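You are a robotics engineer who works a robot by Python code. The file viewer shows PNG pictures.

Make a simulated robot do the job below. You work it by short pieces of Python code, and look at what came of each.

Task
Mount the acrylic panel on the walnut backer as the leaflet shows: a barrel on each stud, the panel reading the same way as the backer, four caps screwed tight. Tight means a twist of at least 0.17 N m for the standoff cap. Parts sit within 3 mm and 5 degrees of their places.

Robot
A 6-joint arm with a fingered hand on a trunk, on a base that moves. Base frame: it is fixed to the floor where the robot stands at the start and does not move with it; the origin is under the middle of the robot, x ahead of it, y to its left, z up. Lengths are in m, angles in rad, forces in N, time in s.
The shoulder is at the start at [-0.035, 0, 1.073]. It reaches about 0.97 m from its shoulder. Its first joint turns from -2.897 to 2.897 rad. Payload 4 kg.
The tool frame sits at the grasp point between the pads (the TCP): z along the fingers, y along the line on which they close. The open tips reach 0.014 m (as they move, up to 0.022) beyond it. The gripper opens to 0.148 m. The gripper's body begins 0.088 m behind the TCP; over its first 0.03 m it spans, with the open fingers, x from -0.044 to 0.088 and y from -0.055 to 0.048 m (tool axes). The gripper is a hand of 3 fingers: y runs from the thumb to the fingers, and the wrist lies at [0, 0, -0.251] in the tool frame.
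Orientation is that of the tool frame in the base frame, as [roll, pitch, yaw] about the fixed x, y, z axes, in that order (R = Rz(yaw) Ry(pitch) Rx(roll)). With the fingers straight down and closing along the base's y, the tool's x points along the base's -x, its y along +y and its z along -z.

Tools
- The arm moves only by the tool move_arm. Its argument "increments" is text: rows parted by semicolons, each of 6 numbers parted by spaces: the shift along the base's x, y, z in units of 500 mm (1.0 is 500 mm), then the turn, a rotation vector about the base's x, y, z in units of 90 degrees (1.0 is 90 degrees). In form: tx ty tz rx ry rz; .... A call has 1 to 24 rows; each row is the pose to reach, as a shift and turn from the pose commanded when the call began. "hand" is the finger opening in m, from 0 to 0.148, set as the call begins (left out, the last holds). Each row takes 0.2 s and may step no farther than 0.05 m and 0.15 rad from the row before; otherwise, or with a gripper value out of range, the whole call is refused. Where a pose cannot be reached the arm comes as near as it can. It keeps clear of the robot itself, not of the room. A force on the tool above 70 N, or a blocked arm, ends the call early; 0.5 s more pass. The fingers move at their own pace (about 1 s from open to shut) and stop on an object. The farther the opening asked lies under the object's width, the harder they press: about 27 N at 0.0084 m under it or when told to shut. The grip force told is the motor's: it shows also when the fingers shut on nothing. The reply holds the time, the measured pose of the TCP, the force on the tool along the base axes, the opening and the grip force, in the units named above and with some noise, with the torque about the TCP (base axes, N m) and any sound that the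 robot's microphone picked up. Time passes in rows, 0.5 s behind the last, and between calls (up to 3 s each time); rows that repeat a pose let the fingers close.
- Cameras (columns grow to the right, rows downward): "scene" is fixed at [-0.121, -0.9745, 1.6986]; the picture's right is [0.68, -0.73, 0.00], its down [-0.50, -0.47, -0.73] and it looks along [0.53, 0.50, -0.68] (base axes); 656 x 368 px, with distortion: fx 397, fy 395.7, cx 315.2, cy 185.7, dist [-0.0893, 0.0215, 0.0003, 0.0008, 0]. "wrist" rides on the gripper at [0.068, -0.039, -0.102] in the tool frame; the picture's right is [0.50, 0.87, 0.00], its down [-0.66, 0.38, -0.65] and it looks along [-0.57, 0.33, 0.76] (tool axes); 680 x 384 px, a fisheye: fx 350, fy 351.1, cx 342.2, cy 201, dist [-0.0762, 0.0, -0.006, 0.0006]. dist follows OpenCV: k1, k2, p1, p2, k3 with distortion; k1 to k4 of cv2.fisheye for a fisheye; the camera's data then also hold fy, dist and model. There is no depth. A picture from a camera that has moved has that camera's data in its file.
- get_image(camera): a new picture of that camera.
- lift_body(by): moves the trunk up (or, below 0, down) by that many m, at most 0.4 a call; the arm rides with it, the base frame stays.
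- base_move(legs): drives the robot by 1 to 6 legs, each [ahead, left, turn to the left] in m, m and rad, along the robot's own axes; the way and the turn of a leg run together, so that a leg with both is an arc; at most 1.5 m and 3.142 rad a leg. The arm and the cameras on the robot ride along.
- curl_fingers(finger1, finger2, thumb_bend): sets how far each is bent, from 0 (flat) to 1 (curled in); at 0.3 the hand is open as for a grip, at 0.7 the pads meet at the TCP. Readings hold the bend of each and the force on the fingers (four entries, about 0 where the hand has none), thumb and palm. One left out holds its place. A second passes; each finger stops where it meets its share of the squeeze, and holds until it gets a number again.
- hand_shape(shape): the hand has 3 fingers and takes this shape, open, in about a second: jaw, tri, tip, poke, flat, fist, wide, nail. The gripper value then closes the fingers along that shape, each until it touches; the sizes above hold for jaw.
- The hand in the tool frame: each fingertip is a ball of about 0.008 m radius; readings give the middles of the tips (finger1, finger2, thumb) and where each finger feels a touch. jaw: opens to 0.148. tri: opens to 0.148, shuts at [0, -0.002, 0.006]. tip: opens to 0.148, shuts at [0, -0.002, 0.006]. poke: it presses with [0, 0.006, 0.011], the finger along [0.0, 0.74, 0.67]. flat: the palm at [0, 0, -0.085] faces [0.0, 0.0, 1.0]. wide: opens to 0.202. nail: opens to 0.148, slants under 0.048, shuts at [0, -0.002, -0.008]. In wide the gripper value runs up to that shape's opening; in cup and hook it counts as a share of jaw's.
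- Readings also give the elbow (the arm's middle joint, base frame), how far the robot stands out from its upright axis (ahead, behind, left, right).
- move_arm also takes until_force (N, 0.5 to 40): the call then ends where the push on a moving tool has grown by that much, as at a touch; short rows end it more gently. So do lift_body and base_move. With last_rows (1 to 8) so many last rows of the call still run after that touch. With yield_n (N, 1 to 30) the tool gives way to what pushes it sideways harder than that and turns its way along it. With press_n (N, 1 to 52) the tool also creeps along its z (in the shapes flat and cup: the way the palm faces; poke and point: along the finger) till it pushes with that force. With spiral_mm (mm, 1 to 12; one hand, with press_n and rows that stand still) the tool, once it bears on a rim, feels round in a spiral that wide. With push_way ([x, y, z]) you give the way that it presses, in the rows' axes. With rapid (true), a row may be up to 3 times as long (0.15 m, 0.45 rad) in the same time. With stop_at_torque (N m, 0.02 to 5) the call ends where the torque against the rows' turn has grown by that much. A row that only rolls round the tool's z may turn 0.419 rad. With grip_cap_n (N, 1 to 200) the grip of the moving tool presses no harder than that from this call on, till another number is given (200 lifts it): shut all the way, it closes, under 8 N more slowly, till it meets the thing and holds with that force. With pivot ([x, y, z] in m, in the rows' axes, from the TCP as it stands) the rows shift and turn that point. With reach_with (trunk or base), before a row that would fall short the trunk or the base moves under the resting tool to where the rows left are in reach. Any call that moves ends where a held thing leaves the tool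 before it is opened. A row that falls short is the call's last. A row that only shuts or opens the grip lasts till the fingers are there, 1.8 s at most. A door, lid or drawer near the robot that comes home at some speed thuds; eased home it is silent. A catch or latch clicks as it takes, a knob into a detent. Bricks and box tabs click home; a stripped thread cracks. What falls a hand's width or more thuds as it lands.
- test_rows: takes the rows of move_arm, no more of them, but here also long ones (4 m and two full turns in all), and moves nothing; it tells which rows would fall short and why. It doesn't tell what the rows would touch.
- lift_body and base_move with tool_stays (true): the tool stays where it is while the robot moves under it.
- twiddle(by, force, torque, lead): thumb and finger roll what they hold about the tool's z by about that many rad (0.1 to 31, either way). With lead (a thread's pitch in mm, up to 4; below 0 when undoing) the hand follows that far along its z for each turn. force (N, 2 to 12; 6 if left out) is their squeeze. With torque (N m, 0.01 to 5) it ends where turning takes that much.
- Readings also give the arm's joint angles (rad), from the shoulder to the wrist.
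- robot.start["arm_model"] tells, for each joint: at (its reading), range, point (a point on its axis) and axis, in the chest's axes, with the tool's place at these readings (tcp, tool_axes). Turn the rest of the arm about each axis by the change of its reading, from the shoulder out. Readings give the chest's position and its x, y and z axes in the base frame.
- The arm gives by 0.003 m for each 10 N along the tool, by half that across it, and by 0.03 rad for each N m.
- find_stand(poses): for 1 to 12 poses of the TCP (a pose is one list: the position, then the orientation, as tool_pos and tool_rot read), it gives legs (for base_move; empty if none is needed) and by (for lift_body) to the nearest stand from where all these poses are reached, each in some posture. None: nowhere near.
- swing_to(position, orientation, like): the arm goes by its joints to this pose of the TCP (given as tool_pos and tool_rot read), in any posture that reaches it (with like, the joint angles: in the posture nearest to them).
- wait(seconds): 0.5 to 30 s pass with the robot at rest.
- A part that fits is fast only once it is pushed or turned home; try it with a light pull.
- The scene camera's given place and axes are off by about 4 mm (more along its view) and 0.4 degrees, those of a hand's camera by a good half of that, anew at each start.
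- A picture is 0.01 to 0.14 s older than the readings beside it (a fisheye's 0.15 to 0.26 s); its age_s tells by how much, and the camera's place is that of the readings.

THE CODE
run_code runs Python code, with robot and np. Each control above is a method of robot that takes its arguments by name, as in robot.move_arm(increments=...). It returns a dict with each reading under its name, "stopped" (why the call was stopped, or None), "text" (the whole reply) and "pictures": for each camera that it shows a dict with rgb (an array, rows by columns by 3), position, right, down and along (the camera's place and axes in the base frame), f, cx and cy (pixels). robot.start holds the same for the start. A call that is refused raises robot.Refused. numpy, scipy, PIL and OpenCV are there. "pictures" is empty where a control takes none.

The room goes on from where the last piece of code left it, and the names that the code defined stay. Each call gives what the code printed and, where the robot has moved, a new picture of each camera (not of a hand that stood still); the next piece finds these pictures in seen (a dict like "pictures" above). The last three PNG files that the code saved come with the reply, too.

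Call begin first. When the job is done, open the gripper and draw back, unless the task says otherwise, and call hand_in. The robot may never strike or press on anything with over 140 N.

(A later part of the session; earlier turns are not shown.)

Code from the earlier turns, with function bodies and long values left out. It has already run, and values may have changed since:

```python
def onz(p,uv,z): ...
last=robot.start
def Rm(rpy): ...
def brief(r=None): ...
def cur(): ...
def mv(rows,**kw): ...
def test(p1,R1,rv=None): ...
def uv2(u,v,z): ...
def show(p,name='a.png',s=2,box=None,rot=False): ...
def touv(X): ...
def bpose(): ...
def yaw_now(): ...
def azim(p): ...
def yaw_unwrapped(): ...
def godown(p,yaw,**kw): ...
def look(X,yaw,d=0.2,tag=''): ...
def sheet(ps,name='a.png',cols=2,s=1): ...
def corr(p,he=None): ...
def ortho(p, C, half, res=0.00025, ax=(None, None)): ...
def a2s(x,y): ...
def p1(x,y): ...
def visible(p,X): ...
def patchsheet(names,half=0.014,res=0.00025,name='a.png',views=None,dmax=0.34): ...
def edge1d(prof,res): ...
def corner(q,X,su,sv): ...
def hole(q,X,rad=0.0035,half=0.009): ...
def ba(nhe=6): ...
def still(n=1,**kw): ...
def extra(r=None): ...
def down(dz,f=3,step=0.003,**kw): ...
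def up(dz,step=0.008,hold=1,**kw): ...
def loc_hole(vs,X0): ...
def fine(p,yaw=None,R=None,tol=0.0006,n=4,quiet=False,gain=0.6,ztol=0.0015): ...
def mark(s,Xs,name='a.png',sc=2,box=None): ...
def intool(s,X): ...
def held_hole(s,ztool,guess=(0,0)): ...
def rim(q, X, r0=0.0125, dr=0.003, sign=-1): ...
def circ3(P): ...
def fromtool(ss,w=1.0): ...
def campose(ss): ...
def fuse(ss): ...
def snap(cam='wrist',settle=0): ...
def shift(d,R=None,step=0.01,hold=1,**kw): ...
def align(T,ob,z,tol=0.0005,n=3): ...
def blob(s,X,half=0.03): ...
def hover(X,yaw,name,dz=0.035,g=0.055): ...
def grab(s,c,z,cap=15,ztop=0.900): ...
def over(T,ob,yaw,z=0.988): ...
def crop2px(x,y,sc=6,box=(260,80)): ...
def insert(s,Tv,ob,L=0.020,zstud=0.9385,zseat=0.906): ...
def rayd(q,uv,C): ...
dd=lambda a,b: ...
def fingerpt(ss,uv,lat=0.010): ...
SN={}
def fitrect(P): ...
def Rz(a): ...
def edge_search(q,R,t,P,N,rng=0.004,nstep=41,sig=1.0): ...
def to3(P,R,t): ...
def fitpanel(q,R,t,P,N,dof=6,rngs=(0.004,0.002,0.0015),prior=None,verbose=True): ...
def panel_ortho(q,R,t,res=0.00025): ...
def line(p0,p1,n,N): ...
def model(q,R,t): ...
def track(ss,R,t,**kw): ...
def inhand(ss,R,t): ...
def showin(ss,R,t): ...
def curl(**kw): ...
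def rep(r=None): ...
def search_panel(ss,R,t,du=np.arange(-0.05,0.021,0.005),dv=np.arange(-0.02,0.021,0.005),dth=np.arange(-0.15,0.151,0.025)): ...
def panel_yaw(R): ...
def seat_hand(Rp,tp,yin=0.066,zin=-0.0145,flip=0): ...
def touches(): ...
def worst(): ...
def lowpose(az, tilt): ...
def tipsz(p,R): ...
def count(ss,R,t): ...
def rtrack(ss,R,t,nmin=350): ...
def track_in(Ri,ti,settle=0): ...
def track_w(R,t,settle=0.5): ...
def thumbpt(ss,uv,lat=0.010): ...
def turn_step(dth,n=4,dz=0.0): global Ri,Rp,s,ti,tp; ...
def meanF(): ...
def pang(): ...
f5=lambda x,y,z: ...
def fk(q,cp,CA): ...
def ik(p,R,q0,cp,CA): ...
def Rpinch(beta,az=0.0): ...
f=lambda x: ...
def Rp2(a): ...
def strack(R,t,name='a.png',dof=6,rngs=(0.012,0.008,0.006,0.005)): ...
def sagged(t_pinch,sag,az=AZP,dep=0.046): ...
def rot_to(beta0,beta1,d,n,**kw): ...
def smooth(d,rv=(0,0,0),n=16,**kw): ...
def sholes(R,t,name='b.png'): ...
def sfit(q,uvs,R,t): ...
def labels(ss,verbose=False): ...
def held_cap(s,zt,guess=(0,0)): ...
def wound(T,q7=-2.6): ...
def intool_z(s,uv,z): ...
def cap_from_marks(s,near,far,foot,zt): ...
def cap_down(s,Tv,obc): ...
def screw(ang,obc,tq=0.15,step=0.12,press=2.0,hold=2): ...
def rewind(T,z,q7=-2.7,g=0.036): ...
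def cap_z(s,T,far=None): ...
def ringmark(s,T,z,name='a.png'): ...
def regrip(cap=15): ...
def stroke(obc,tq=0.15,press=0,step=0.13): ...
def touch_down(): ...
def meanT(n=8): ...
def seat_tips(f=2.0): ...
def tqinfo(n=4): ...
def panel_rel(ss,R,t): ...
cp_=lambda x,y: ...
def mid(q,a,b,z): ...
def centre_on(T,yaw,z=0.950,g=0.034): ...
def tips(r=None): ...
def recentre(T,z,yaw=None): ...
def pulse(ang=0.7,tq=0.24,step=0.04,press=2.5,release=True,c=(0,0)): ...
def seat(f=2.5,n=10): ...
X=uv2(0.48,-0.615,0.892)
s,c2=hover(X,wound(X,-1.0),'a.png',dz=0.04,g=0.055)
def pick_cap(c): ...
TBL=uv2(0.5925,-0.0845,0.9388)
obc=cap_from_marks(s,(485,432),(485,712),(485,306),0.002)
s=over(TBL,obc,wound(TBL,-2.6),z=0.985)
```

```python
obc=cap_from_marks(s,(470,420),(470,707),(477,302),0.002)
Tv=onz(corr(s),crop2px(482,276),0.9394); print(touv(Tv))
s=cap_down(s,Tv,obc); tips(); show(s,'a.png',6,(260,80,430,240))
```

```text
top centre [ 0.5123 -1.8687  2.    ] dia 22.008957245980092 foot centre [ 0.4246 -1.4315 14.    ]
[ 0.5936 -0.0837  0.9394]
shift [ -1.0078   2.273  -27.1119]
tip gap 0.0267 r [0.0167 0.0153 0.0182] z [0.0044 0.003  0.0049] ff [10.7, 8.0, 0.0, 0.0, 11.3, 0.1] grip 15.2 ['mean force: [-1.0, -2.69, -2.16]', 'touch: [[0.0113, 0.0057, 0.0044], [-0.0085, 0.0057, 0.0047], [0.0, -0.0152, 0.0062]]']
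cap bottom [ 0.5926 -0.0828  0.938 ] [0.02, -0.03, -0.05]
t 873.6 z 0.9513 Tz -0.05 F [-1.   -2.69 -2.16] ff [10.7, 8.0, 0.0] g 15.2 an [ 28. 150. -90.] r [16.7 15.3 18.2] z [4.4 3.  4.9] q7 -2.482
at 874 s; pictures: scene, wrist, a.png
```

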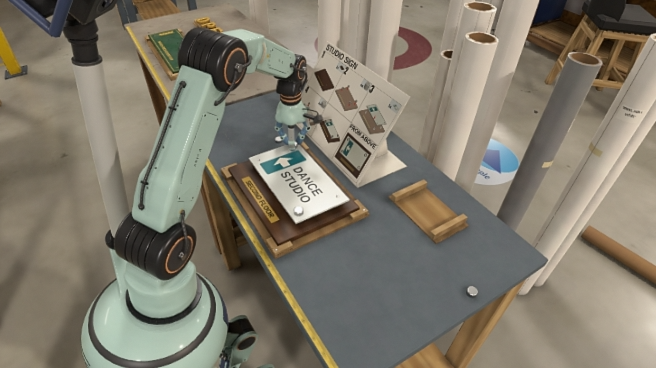

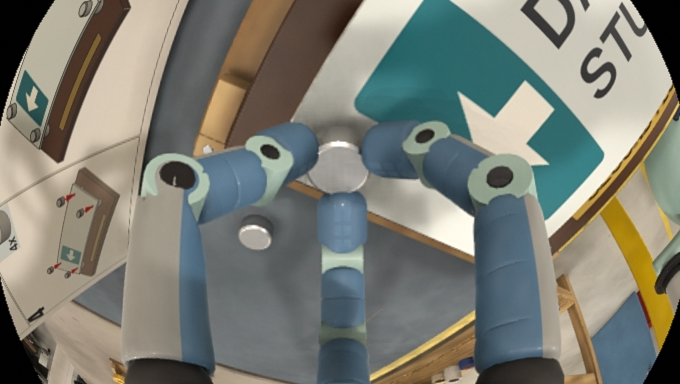

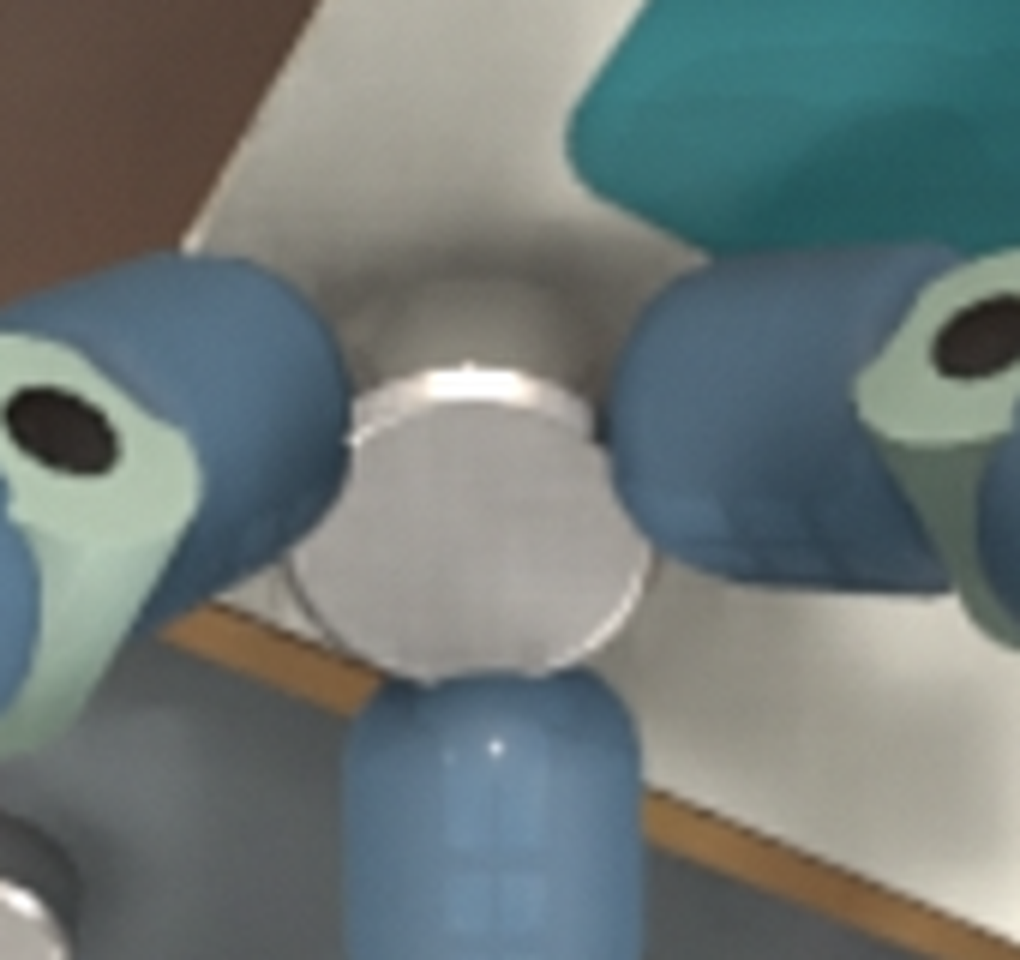

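```python
shift([-0.0003,-0.0009,-0.0015],hold=3); tips()
st=stroke(np.r_[0.0004,-0.0008,0.002],tq=0.15,press=1.5); tips(); print(st,touches())
s=snap(settle=0.5); print(touv(s['tool_pos'])); ringmark(s,Tv,0.948)
```

```text
t 874.5 z 0.9499 Tz 0.0 F [-0.45 -1.85 -0.17] ff [11.2, 10.1, 0.0] g 15.0 an [ 28. 149. -87.] r [16.7 16.6 19.6] z [4.4 2.9 3.9] q7 -2.484 
turned 2.60 z 0.951 q7 0.117 F [3.85 0.12 2.19] T [0.0, 0.01, 0.03] ff [11.4, 11.9, 0.0, 0.0, 10.0, 0.1] None []
turned 2.61 z 0.9491 q7 2.724 F [ 0.52 -3.    0.97] T [-0.01, -0.01, 0.04] ff [11.5, 10.8, 0.1, 0.1, 10.8, 0.1] None []
t 884.0 z 0.9491 Tz 0.04 F [ 0.52 -3.    0.97] ff [11.5, 10.8, 0.1] g 14.9 an [ 32. 150. -91.] r [18.1 16.4 17.4] z [4.6 2.2 3.2] q7 2.724 
False [[0.0111, 0.0049, 0.0028], [-0.0088, 0.0053, 0.0033], [0.0004, -0.0134, 0.004]]
[ 0.5918 -0.0842  0.9493]
at 885 s; pictures: scene, wrist, a.png
```

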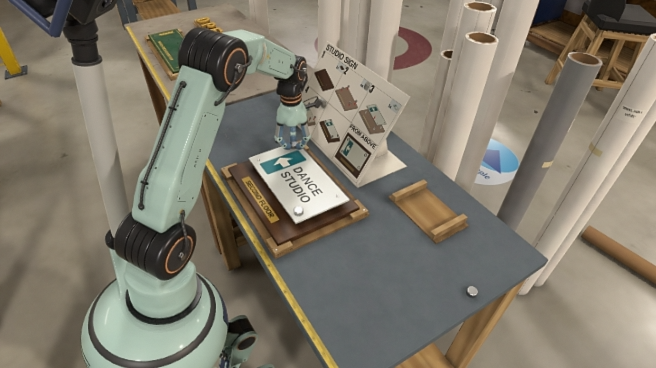

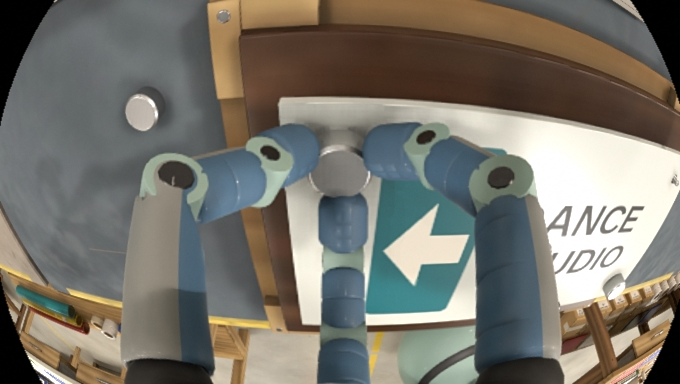

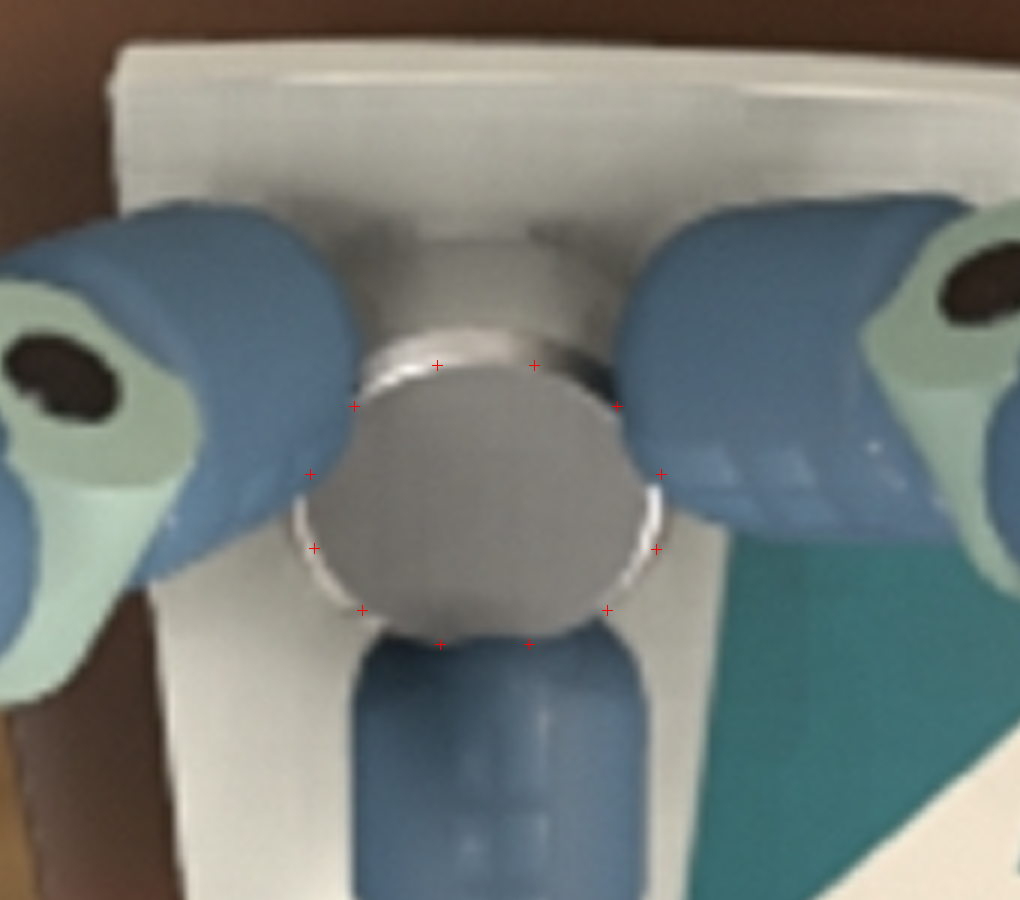

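```python
TBL=uv2(0.5928,-0.0841,0.9394)
def cycle(T,cap=13,tq=0.13,q7=-2.7,name='a.png'):
    still(2,hand=0.034); up(0.003,step=0.003,hold=0)
    y=wound(T,q7); dy=y-yaw_unwrapped(); n=int(np.ceil(abs(dy)/0.3))
    mv([np.r_[0,0,0,0,0,dy*(i+1)/n] for i in range(n)])
    recentre(T,0.9500); s=snap(settle=0.5); ringmark(s,T,0.945,name)
    still(2,hand=0.030); seat(f=1.5)
    still(4,hand=0.0,grip_cap_n=cap); tips(); c=circ3(last['fingertips'])[0]
    st=stroke(np.r_[c*0.5,0.002],tq=tq,press=1.5); tips(); return st
for k in range(2):
    st=cycle(TBL,name='ab'[k]+'.png')
    if st: still(2,hand=0.030); break
```

```text
seat 0.9476 [0.1  0.37 2.67] [[0.0196, 0.0097, 0.015], [-0.0192, 0.0105, 0.0151], None]
t 899.6 z 0.947 Tz 0.04 F [-0.21  0.11  3.05] ff [12.7, 12.1, 0.1] g 12.5 an [ 29. 148. -90.] r [17.4 17.8 18.5] z [5.  5.5 4.5] q7 -2.585 
turned 2.60 z 0.9469 q7 0.012 F [-0.2   1.25  1.14] T [-0.03, -0.03, 0.08] ff [16.0, 15.1, 0.1, 0.1, 14.9, 0.0] None []
turned 2.60 z 0.9472 q7 2.615 F [-0.63  0.4   1.83] T [-0.01, 0.04, 0.07] ff [11.5, 11.9, 0.0, 0.1, 10.9, 0.0] None []
t 908.8 z 0.9472 Tz 0.07 F [-0.63  0.4   1.83] ff [11.5, 11.9, 0.0] g 13.1 an [ 30. 152. -89.] r [14.6 15.9 15.7] z [4.8 5.3 4.8] q7 2.615 
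seat 0.9495 [-0.29  0.    1.63] [None, [-0.0214, 0.0076, 0.0155], None]
t 922.1 z 0.948 Tz 0.01 F [-0.1  -0.55  1.03] ff [7.9, 7.5, 0.1] g 10.6 an [ 29. 148. -89.] r [16.5 17.3 18.4] z [5.6 5.1 4.6] q7 -2.578 
turned 2.60 z 0.9473 q7 0.017 F [0.07 1.25 1.9 ] T [0.06, 0.0, 0.04] ff [17.5, 13.2, 0.0, 0.0, 11.7, 0.0] None []
turned 2.60 z 0.9477 q7 2.625 F [1.56 2.15 2.91] T [0.03, -0.05, 0.02] ff [15.0, 10.4, 0.1, 0.0, 13.4, 0.0] None []
t 931.7 z 0.9477 Tz 0.02 F [1.56 2.15 2.91] ff [15.0, 10.4, 0.1] g 13.2 an [ 33. 150. -92.] r [14.8 15.4 15.7] z [5.2 4.4 3.5] q7 2.625
at 932 s; pictures: scene, wrist, a.png, b.png
```

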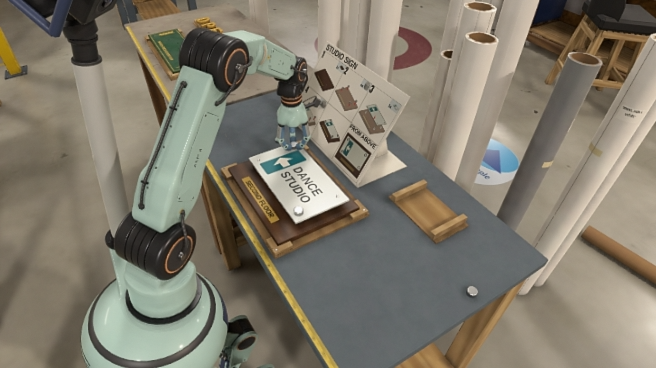

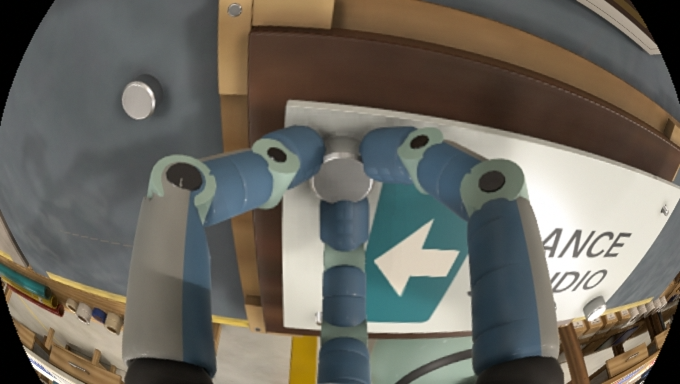

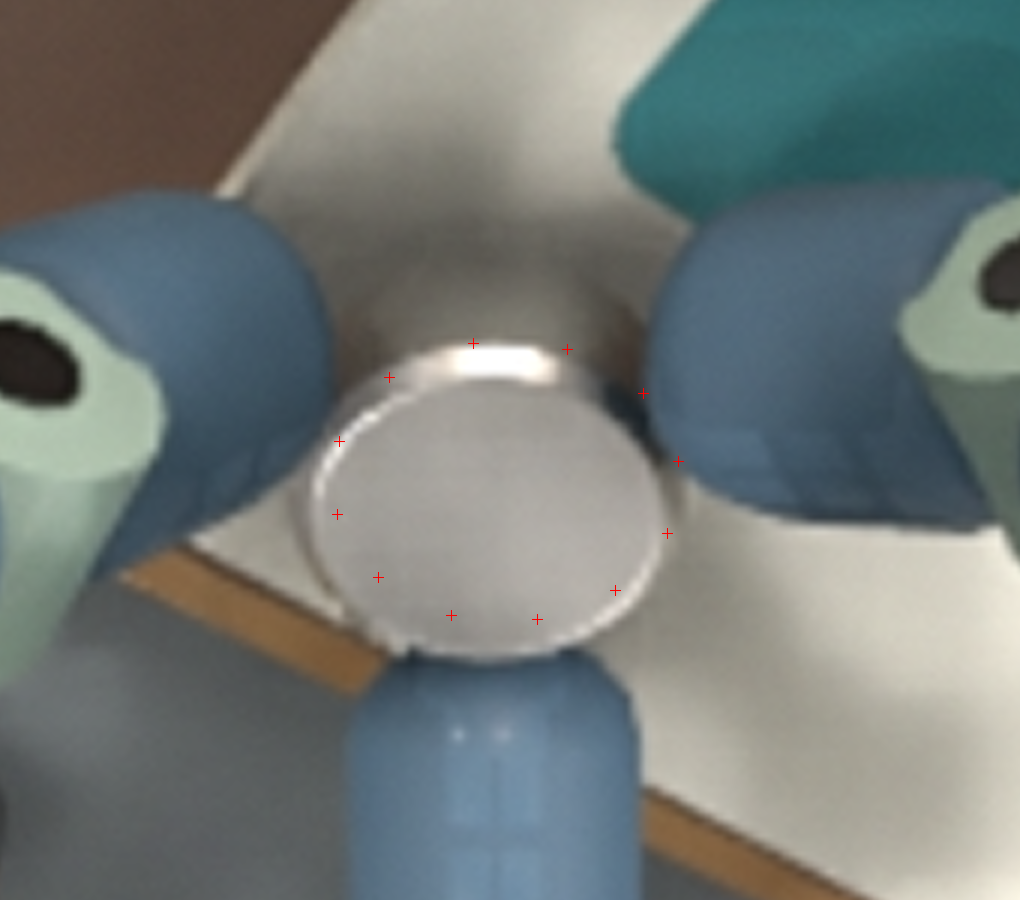

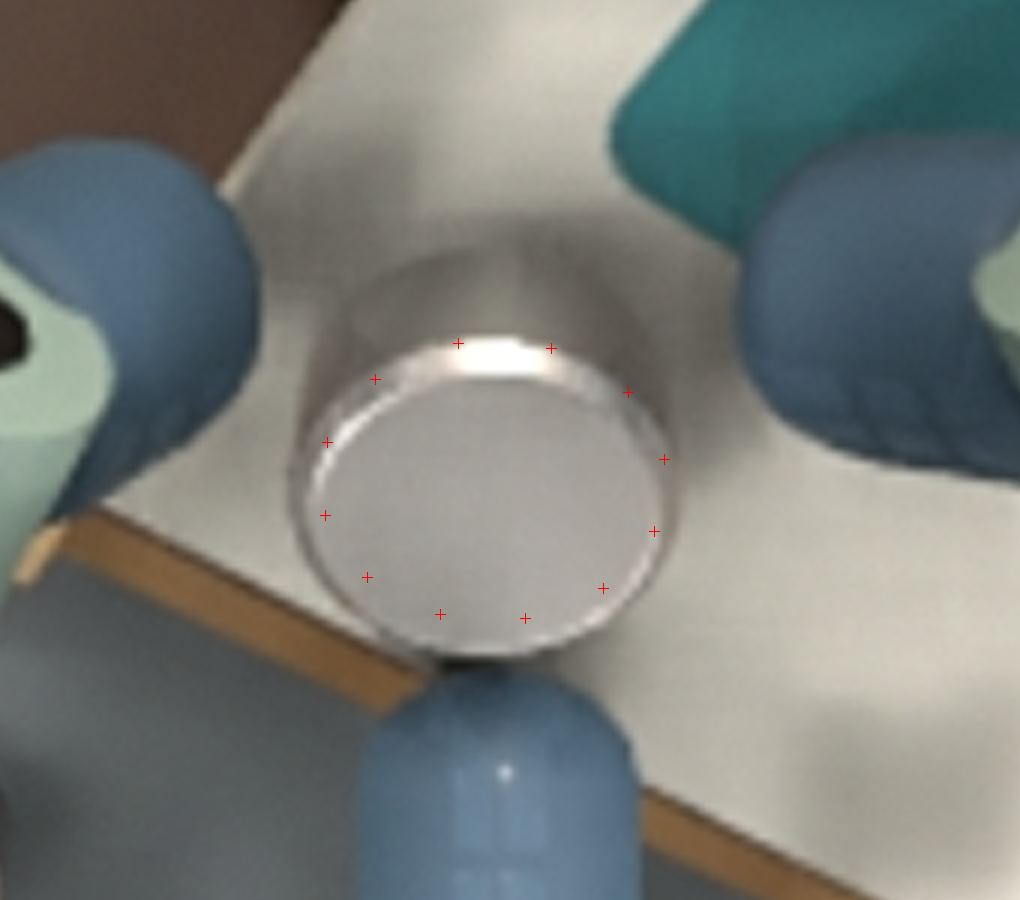

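```python
def cycle(T,cap=15,tq=0.12,q7=-2.7,name='a.png'):
    still(3,hand=0.038); up(0.003,step=0.003,hold=0)
    y=wound(T,q7); dy=y-yaw_unwrapped(); n=int(np.ceil(abs(dy)/0.3))
    mv([np.r_[0,0,0,0,0,dy*(i+1)/n] for i in range(n)])
    recentre(T,0.9505); s=snap(settle=0.5); ringmark(s,T,0.945,name); print('cap_z',cap_z(s,T))
    still(2,hand=0.030); seat(f=1.5)
    still(4,hand=0.0,grip_cap_n=cap); tips(); c=circ3(last['fingertips'])[0]
    st=stroke(np.r_[c*0.5,0.002],tq=tq,press=1.5); tips(); return st
for k in range(3):
    st=cycle(TBL,name='abc'[k]+'.png')
    if st: still(2,hand=0.030); break
```

```text
cap_z 0.9479999999999992
seat 0.9483 [0.16 0.29 2.15] [None, [-0.0196, 0.0091, 0.0152], None]
t 946.4 z 0.9464 Tz 0.03 F [1.33 0.15 1.88] ff [10.9, 11.1, 0.1] g 15.1 an [ 25. 149. -89.] r [14.2 15.  16.7] z [3.9 4.7 5.3] q7 -2.576 
turned 2.60 z 0.9466 q7 0.014 F [-2.51 -2.04  2.51] T [-0.07, 0.09, 0.07] ff [12.6, 10.8, 0.0, 0.0, 23.6, 0.1] None []
turned 2.60 z 0.9468 q7 2.615 F [-0.43  3.68  1.04] T [0.1, 0.01, 0.05] ff [12.0, 10.9, 0.1, 0.1, 19.7, 0.0] None []
t 956.0 z 0.9468 Tz 0.05 F [-0.43  3.68  1.04] ff [12.0, 10.9, 0.1] g 14.5 an [ 27. 151. -89.] r [15.  14.6 16.8] z [4.2 3.8 6.1] q7 2.615 
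cap_z 0.9459999999999994
seat 0.9481 [0.07 0.73 1.55] [None, [-0.0202, 0.0087, 0.0151], None]
t 971.1 z 0.9475 Tz 0.02 F [ 0.42 -0.16  2.54] ff [11.6, 11.4, 0.0] g 15.2 an [ 28. 150. -90.] r [15.5 15.3 17. ] z [3.6 5.  4.7] q7 -2.58 
turned 2.59 z 0.9468 q7 0.019 F [0.38 3.53 2.38] T [-0.04, 0.05, 0.06] ff [12.4, 14.5, 0.1, 0.1, 16.5, 0.0] None []
turned 2.60 z 0.9479 q7 2.611 F [-0.48  0.45  2.02] T [0.0, 0.02, -0.02] ff [12.0, 12.3, 0.0, 0.0, 12.6, 0.1] None []
t 980.5 z 0.9479 Tz -0.02 F [-0.48  0.45  2.02] ff [12.0, 12.3, 0.0] g 15.1 an [ 28. 151. -91.] r [14.3 15.  15.8] z [3.9 4.1 4.6] q7 2.611 
cap_z 0.9470999999999993
seat 0.9474 [-0.81  0.11  3.06] [None, None, None]
t 995.5 z 0.9469 Tz 0.02 F [-0.06 -0.28  4.47] ff [8.8, 9.3, 0.0] g 10.7 an [ 34. 145. -91.] r [13.1 14.5 15.5] z [4.6 5.  5.5] q7 -2.583 
turned 1.09 z 0.9475 q7 -1.494 F [-1.1  1.   1.5] T [0.04, -0.03, 0.13] ff [13.0, 14.8, 0.0, 0.1, 13.9, 0.0] stopped in row 9: the torque grew by the amount asked; the commanded pose is now the measured one []
t 998.5 z 0.9475 Tz 0.13 F [-1.1  1.   1.5] ff [13.0, 14.8, 0.0] g 15.0 an [ 36. 140. -91.] r [12.3 15.3 14. ] z [4.4 5.9 5.1] q7 -1.494 stopped in row 9: the torque grew by the amount asked; the c
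at 1000 s; pictures: scene, wrist, a.png, b.png, c.png
```

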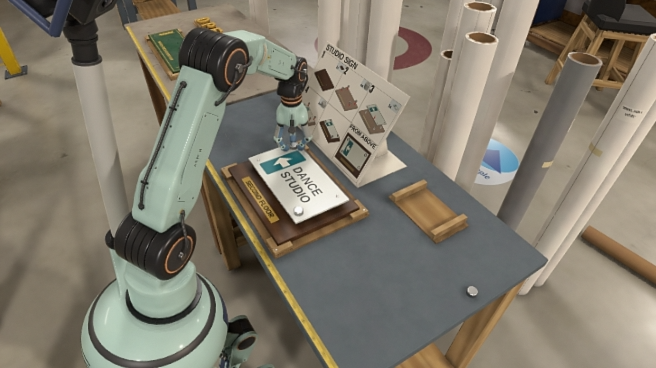

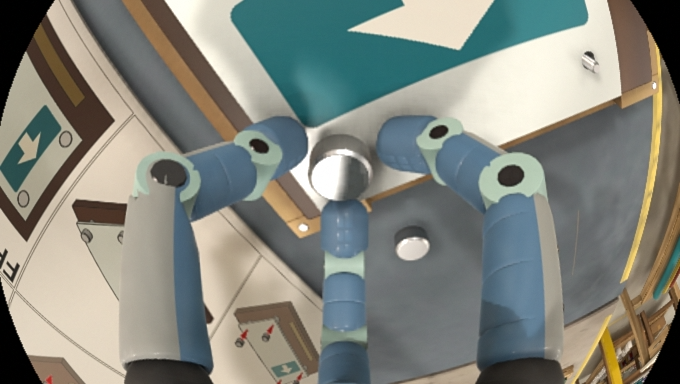

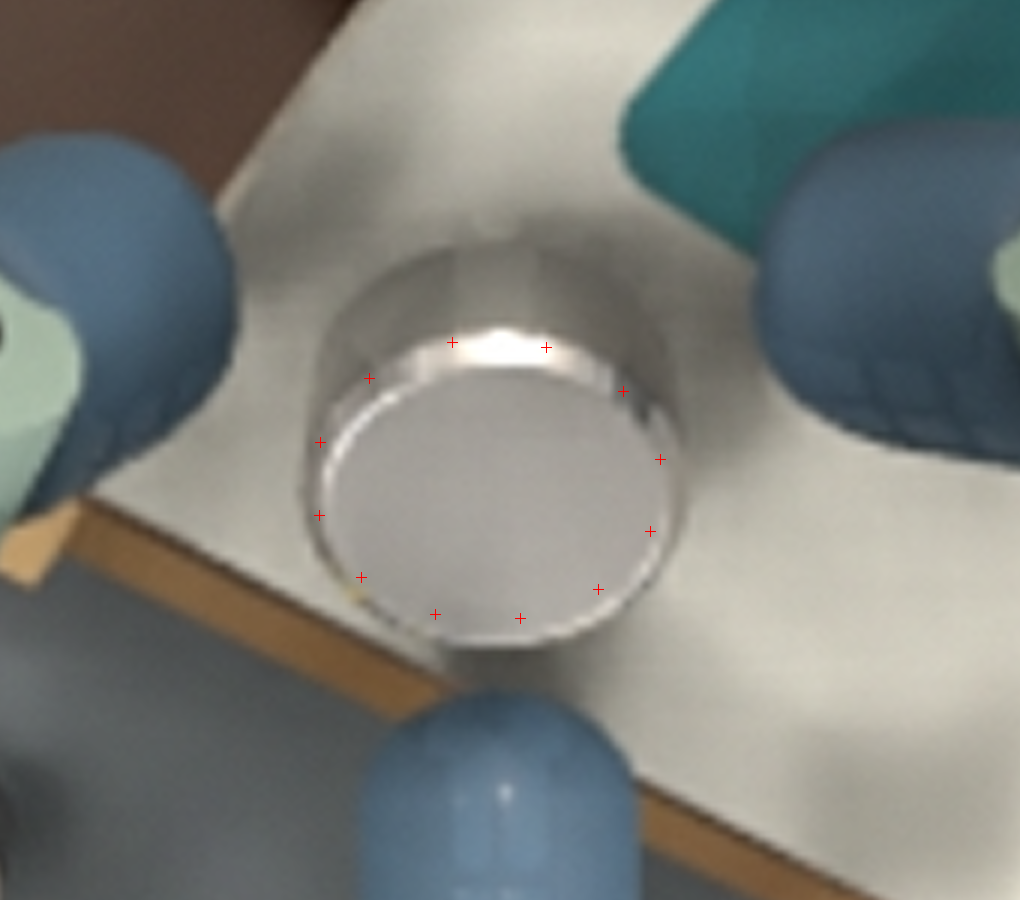

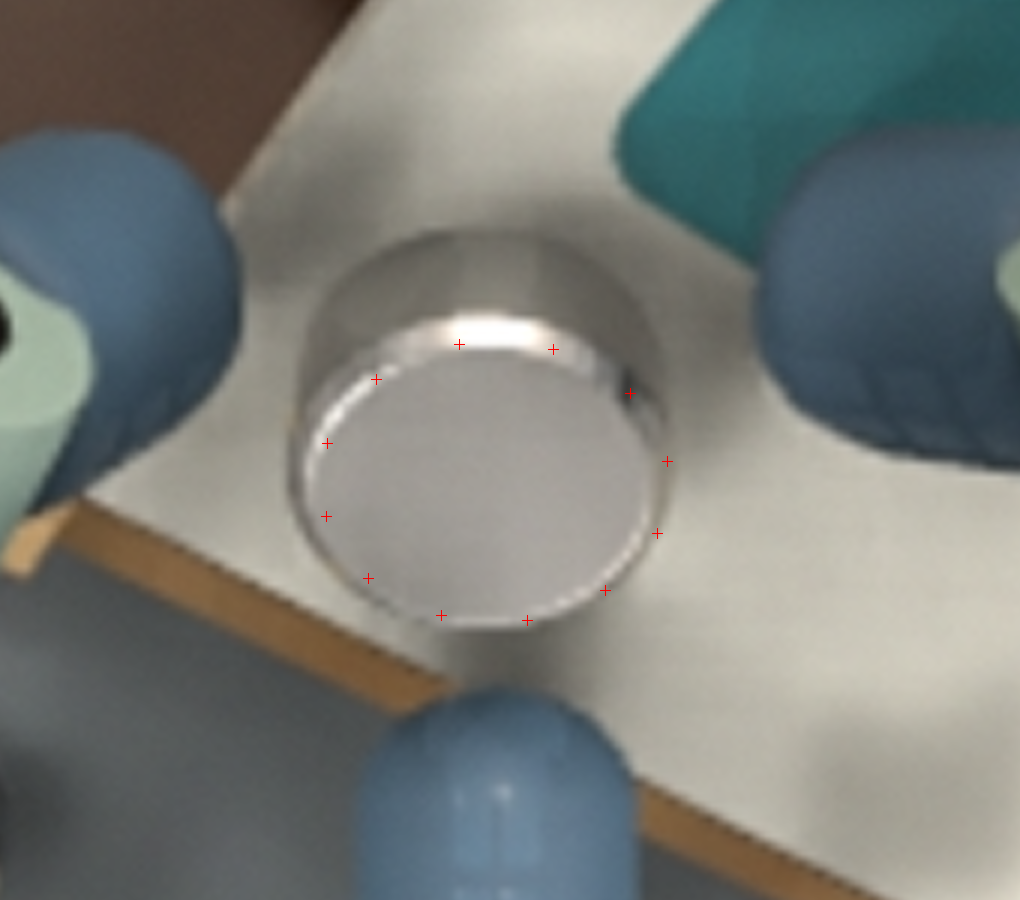

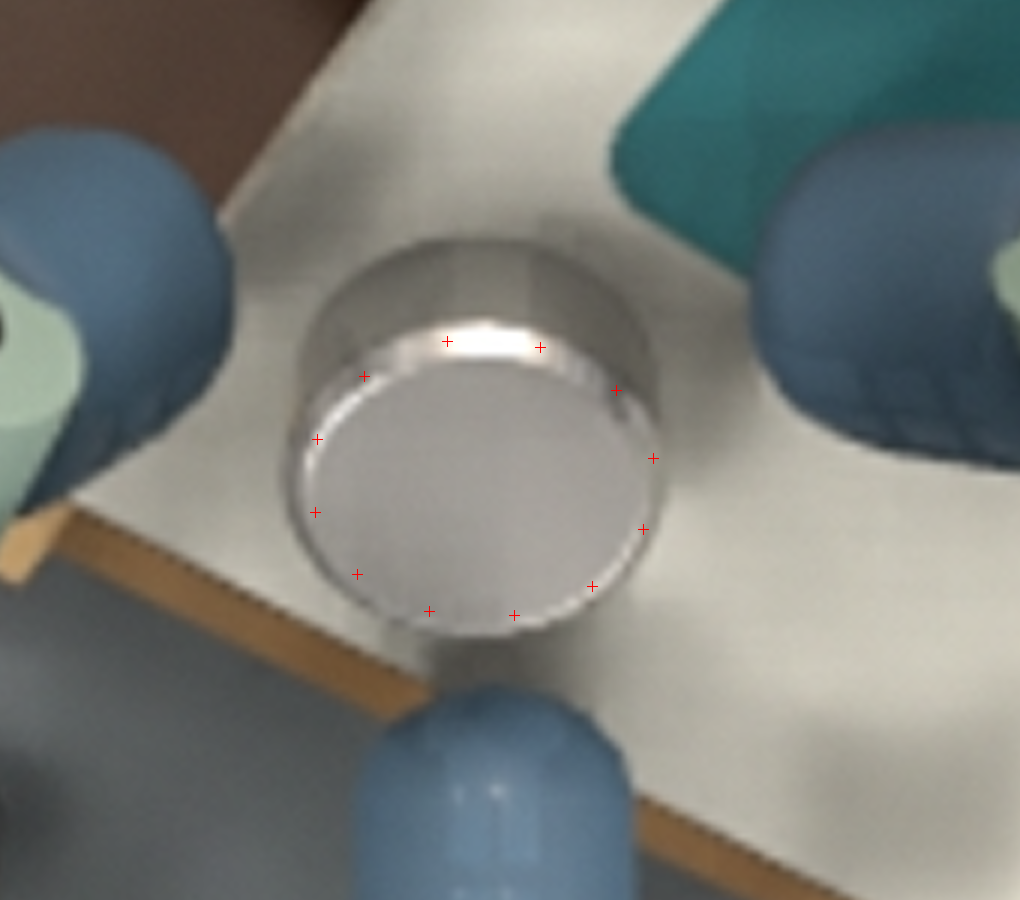

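```python
def tighten(T,tq=0.22,ang=0.9,cap=24):
    still(3,hand=0.038); up(0.003,step=0.003,hold=0)
    recentre(T,0.9505); still(3,hand=0.030); tips(); seat(f=2.5)
    still(4,hand=0.0,grip_cap_n=cap); still(3); tips(); print(touches()); c=circ3(last['fingertips'])[0]
    st,T0=pulse(ang=ang,tq=tq,step=0.04,press=3.0,release=False,c=c*0.5)
    r=still(1); tips(); print(touches())
    s=snap(); ringmark(s,T,0.945,'a.png'); still(2,hand=0.031); return st
tighten(TBL)
```

```text
t 1003.8 z 0.9509 Tz 0.02 F [-0.1   0.25  0.2 ] ff [0.1, 0.0, 0.0] g 0.1 an [ 32. 147. -91.] r [23.  23.2 23.2] z [6.2 6.4 5.7] q7 -1.494 
seat 0.9485 [-0.5  -0.62  5.71] [None, None, None]
t 1012.3 z 0.949 Tz -0.01 F [-0.37 -2.45  8.71] ff [23.0, 24.2, 0.1] g 23.9 an [ 27. 157. -93.] r [14.9 15.  12.5] z [6.1 6.1 5.5] q7 -1.499 
[[0.0096, 0.008, 0.01], [-0.0117, 0.007, 0.0107], [-0.0001, -0.0107, 0.0049]]
turned 0.74 stopped in row 20: the torque grew by the amount asked; the commanded pose is now the measured one
t 1018.6 z 0.9482 Tz 0.21 F [-1.1 -2.2  1.7] ff [22.6, 27.5, 0.0] g 24.0 an [ 27. 154. -93.] r [14.9 15.7 10.7] z [6.1 7.1 4.9] q7 -0.763 stopped in row 20: the torque grew by the amount asked; the 
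   [[0.0113, 0.0081, 0.0105], [-0.0117, 0.0085, 0.01], [-0.0002, -0.0106, 0.0052]] ['stopped in row 20: the torque grew by the amount asked; the commanded pose is now the measured one']
t 1019.3 z 0.9482 Tz 0.17 F [-1.6  -2.33  1.49] ff [22.8, 27.2, 0.0] g 24.3 an [ 27. 154. -93.] r [14.9 15.7 10.7] z [6.1 7.1 4.9] q7 -0.763 
t 1020.0 z 0.9482 Tz 0.19 F [-1.18 -2.29  1.66] ff [22.7, 27.2, 0.1] g 23.9 an [ 27. 154. -93.] r [14.9 15.7 10.7] z [6.1 7.1 4.9] q7 -0.763 
[[0.0109, 0.0067, 0.0097], [-0.0122, 0.008, 0.0094], [-0.0002, -0.0096, 0.0052]]
at 1021 s; pictures: scene, wrist, a.png
```

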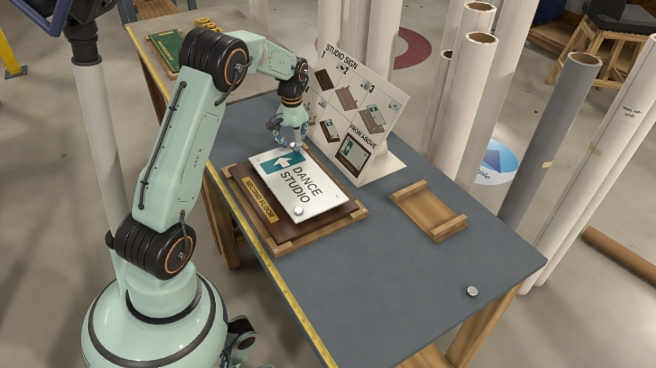

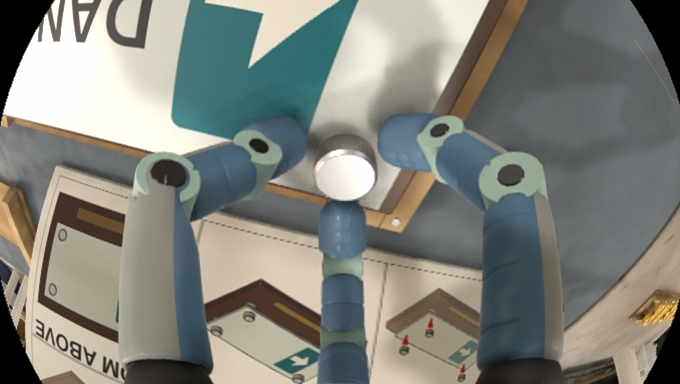

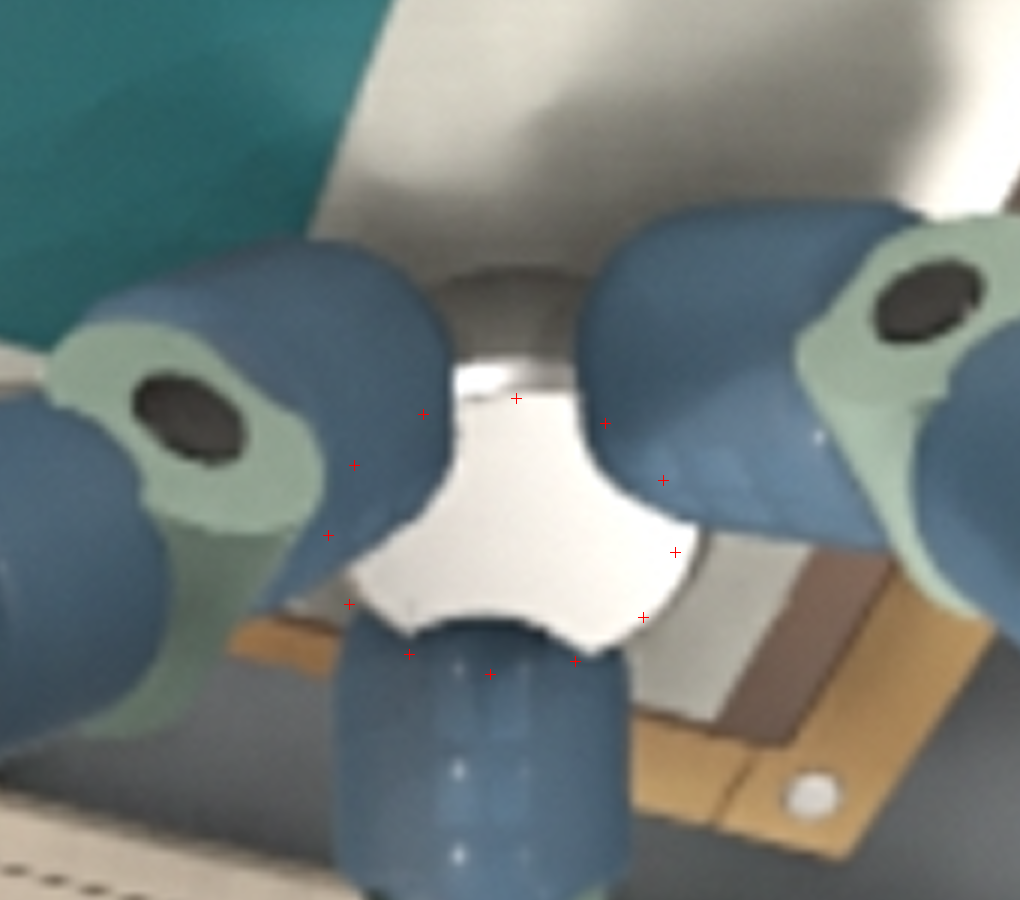

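```python
def tz_(): return [None if x is None else x[2] for x in touches()]
def lowgrip(T,cap=24):
    still(3,hand=0.038); up(0.003,step=0.003,hold=0)
    recentre(T,0.951); still(3,hand=0.030)
    for i in range(12):
        shift([0,0,-0.0005],hold=2)
        if meanF()[2]>1.0 or any(z is not None and z>0.012 for z in tz_()): break
    print('touch',last['tool_pos'][2],meanF(),tz_())
    still(4,hand=0.0,grip_cap_n=cap); still(2); tips(); print(touches())
    return circ3(last['fingertips'])[0]
c=lowgrip(TBL)
s=snap(); ringmark(s,TBL,0.945,'a.png')
```

```text
touch 0.9488 [ 0.01 -0.22  1.18] [None, None, None]
t 1032.7 z 0.9477 Tz -0.01 F [ 0.32 -0.07  1.1 ] ff [15.5, 15.8, 0.0] g 17.4 an [ 31. 153. -90.] r [14.5 14.4 13.3] z [4.8 6.  4.3] q7 -0.744 
[[0.0103, 0.0061, 0.0094], [-0.0106, 0.0074, 0.008], [-0.0003, -0.0107, 0.0048]]
at 1033 s; pictures: scene, wrist, a.png
```

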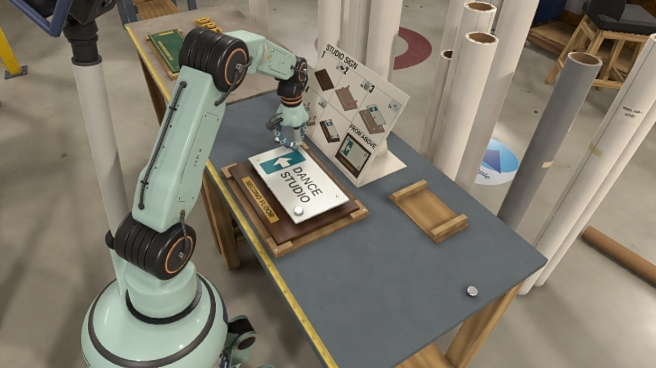

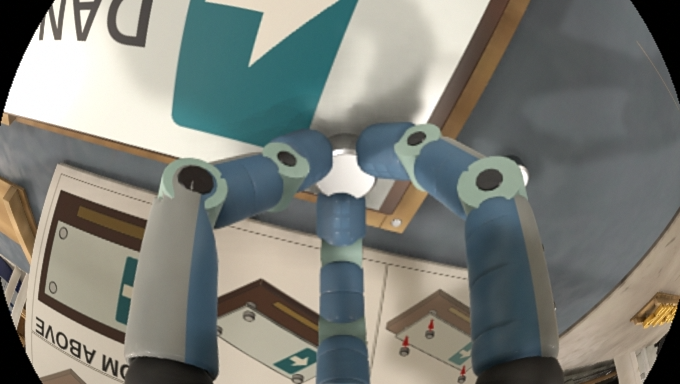

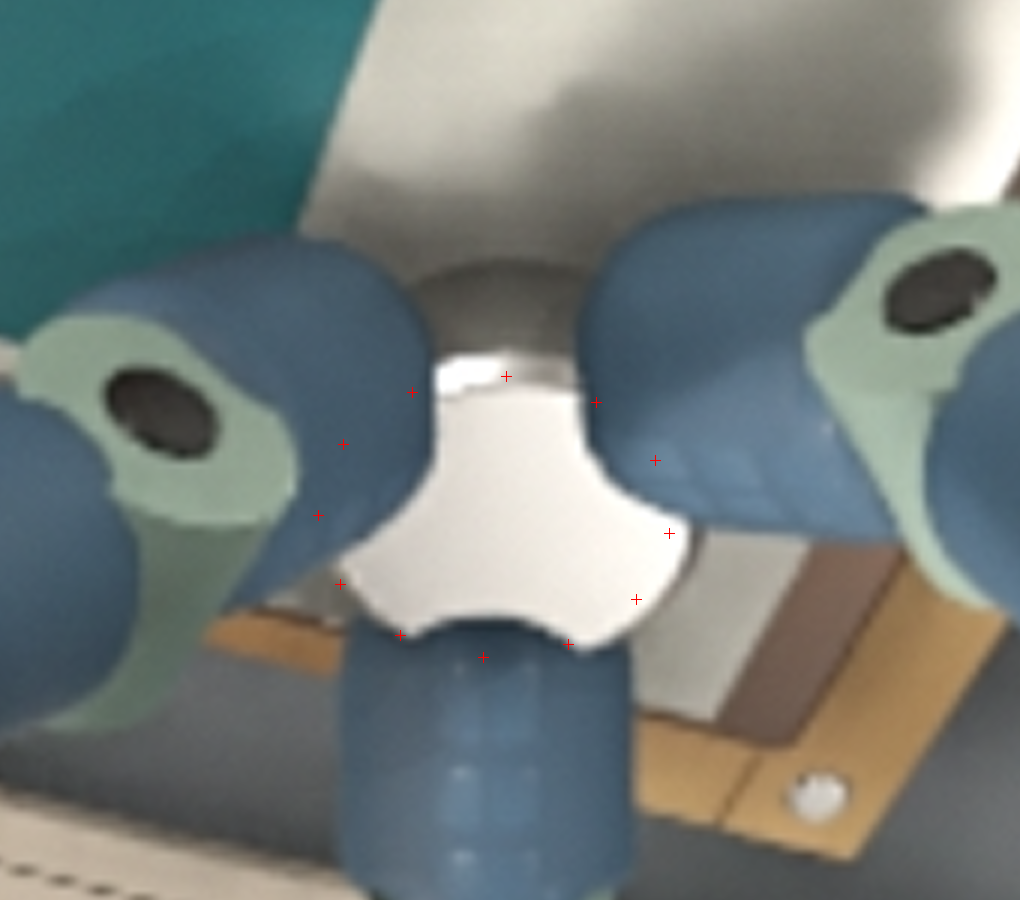

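```python
tips(); still(2); tips(); print(touches())
still(3,hand=0.030); tips(); print(touches())
shift([0,0,0.0012],hold=3); tips(); print(touches())
still(4,hand=0.0,grip_cap_n=24); tips(); print(touches()); still(2); tips(); print(touches())
s=snap(); ringmark(s,TBL,0.945,'a.png')
```

```text
t 1032.7 z 0.9477 Tz -0.01 F [ 0.32 -0.07  1.1 ] ff [15.5, 15.8, 0.0] g 17.4 an [ 31. 153. -90.] r [14.5 14.4 13.3] z [4.8 6.  4.3] q7 -0.744 
t 1033.2 z 0.9477 Tz 0.01 F [ 0.74 -0.51  1.27] ff [15.5, 15.8, 0.0] g 17.0 an [ 31. 153. -90.] r [14.5 14.4 13.3] z [4.8 6.  4.3] q7 -0.744 
[[0.0108, 0.0054, 0.0097], [-0.0112, 0.0073, 0.0082], [0.0002, -0.0112, 0.0055]]
t 1034.6 z 0.9478 Tz -0.01 F [0.01 0.   1.14] ff [0.0, 0.1, 0.0] g 0.1 an [ 30. 152. -90.] r [23.8 22.5 22.9] z [6.2 6.  4.4] q7 -0.74 
[None, None, None]
t 1035.5 z 0.948 Tz 0.05 F [-0.16  0.18  0.14] ff [0.0, 0.0, 0.0] g 0.0 an [ 30. 152. -90.] r [23.8 22.5 22.9] z [6.2 6.  4.4] q7 -0.742 
[None, None, None]
t 1037.3 z 0.9476 Tz 0.0 F [ 0.05 -0.24  0.11] ff [15.4, 15.9, 0.1] g 17.2 an [ 27. 151. -90.] r [17.4 17.2 15.2] z [5.8 5.6 4.1] q7 -0.74 
[[0.0108, 0.0073, 0.006], [-0.0108, 0.0065, 0.0062], [-0.0002, -0.0106, 0.0062]]
t 1037.9 z 0.9476 Tz 0.02 F [-0.04 -0.32 -0.2 ] ff [15.5, 15.9, 0.0] g 16.4 an [ 27. 151. -90.] r [17.4 17.2 15.2] z [5.8 5.6 4.1] q7 -0.74 
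[[0.0106, 0.0071, 0.0064], [-0.0117, 0.007, 0.0063], [0.0002, -0.0118, 0.0063]]
at 1038 s; pictures: scene, wrist, a.png
```

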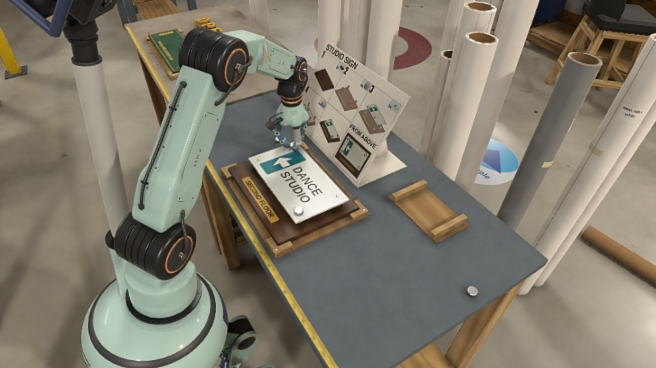

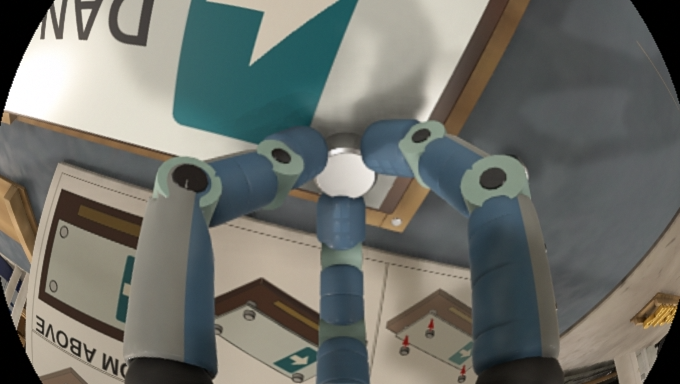

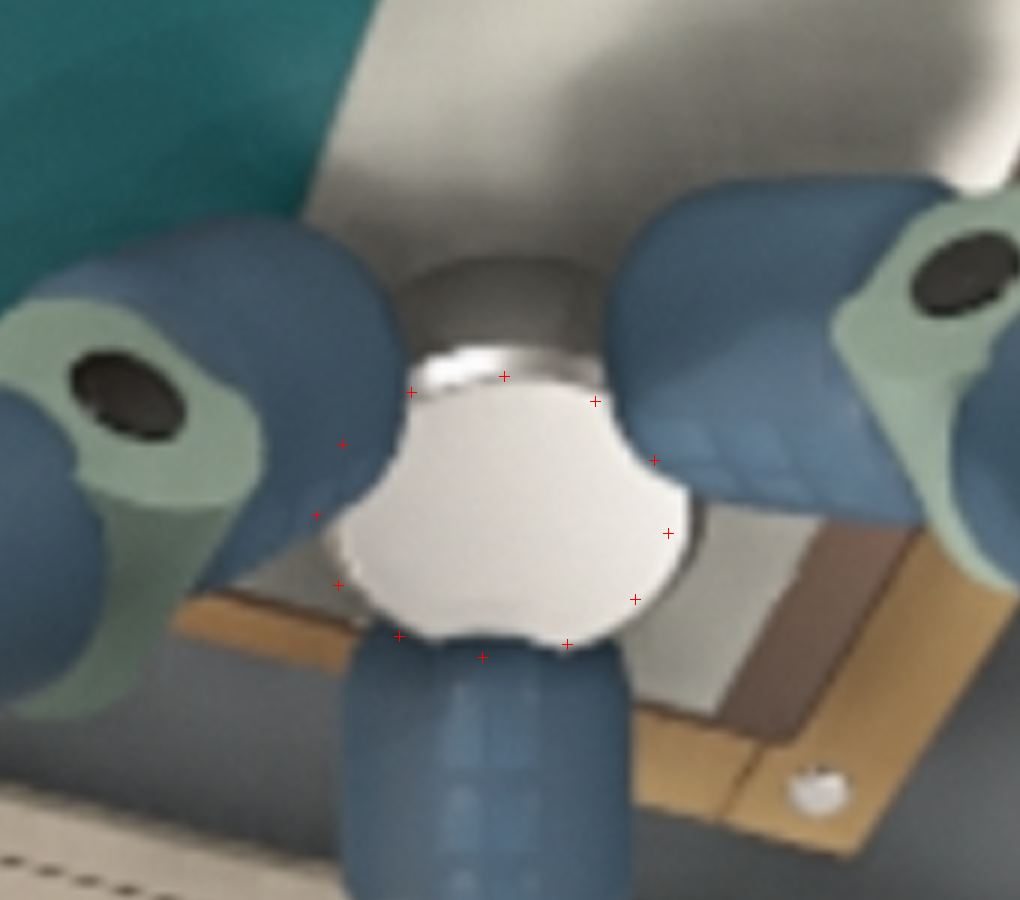

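```python
still(3,hand=0.0,grip_cap_n=26); tips(); print(touches(), extra())
c=circ3(last['fingertips'])[0]
st,T0=pulse(ang=0.6,tq=0.23,step=0.04,press=1.5,release=False,c=c*0.5)
r=still(1); tips(); print(touches())
s=snap(); ringmark(s,TBL,0.945,'a.png'); still(2,hand=0.031)
```

```text
t 1038.6 z 0.9476 Tz 0.01 F [ 0.12 -0.38  0.23] ff [16.6, 16.9, 0.0] g 17.7 an [ 35. 151. -90.] r [16.6 17.2 15.2] z [6.4 5.6 4.1] q7 -0.74 
[[0.0113, 0.0077, 0.0058], [-0.0111, 0.0073, 0.0059], [0.0001, -0.0112, 0.006]] ['mean force: [0.12, -0.38, 0.23]', 'touch: [[0.0113, 0.0077, 0.0058], [-0.0111, 0.0073, 0.0059], [0.0001, -0.0112, 0.006]]', "joints allow a turn about the tool's z of: [3.665, -2.269]"]
turned 0.40 stopped in row 11: the torque grew by the amount asked; the commanded pose is now the measured one
t 1041.9 z 0.9479 Tz 0.21 F [-0.9  0.6 -0.4] ff [24.5, 26.8, 0.0] g 26.0 an [ 22. 143. -88.] r [15.4 15.6 13.3] z [4.8 5.7 3.9] q7 -0.347 stopped in row 11: the torque grew by the amount asked; the 
   [[0.0114, 0.0043, 0.0057], [-0.0101, 0.0079, 0.0044], [0.0006, -0.0107, 0.004]] ['stopped in row 11: the torque grew by the amount asked; the commanded pose is now the measured one']
t 1042.6 z 0.948 Tz 0.23 F [-0.28  1.17  0.66] ff [24.0, 27.5, 0.0] g 25.9 an [ 22. 146. -90.] r [15.4 14.7 14.7] z [4.8 4.3 3.8] q7 -0.347 
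t 1043.3 z 0.9475 Tz 0.27 F [-1.18  2.53  0.05] ff [23.2, 27.1, 0.0] g 26.0 an [ 33. 153. -90.] r [14.8 15.4 14.7] z [5.1 5.1 3.8] q7 -0.346 
[[0.0108, 0.0067, 0.005], [-0.0122, 0.0059, 0.0059], [-0.0002, -0.0105, 0.0043]]
at 1045 s; pictures: scene, wrist, a.png
```

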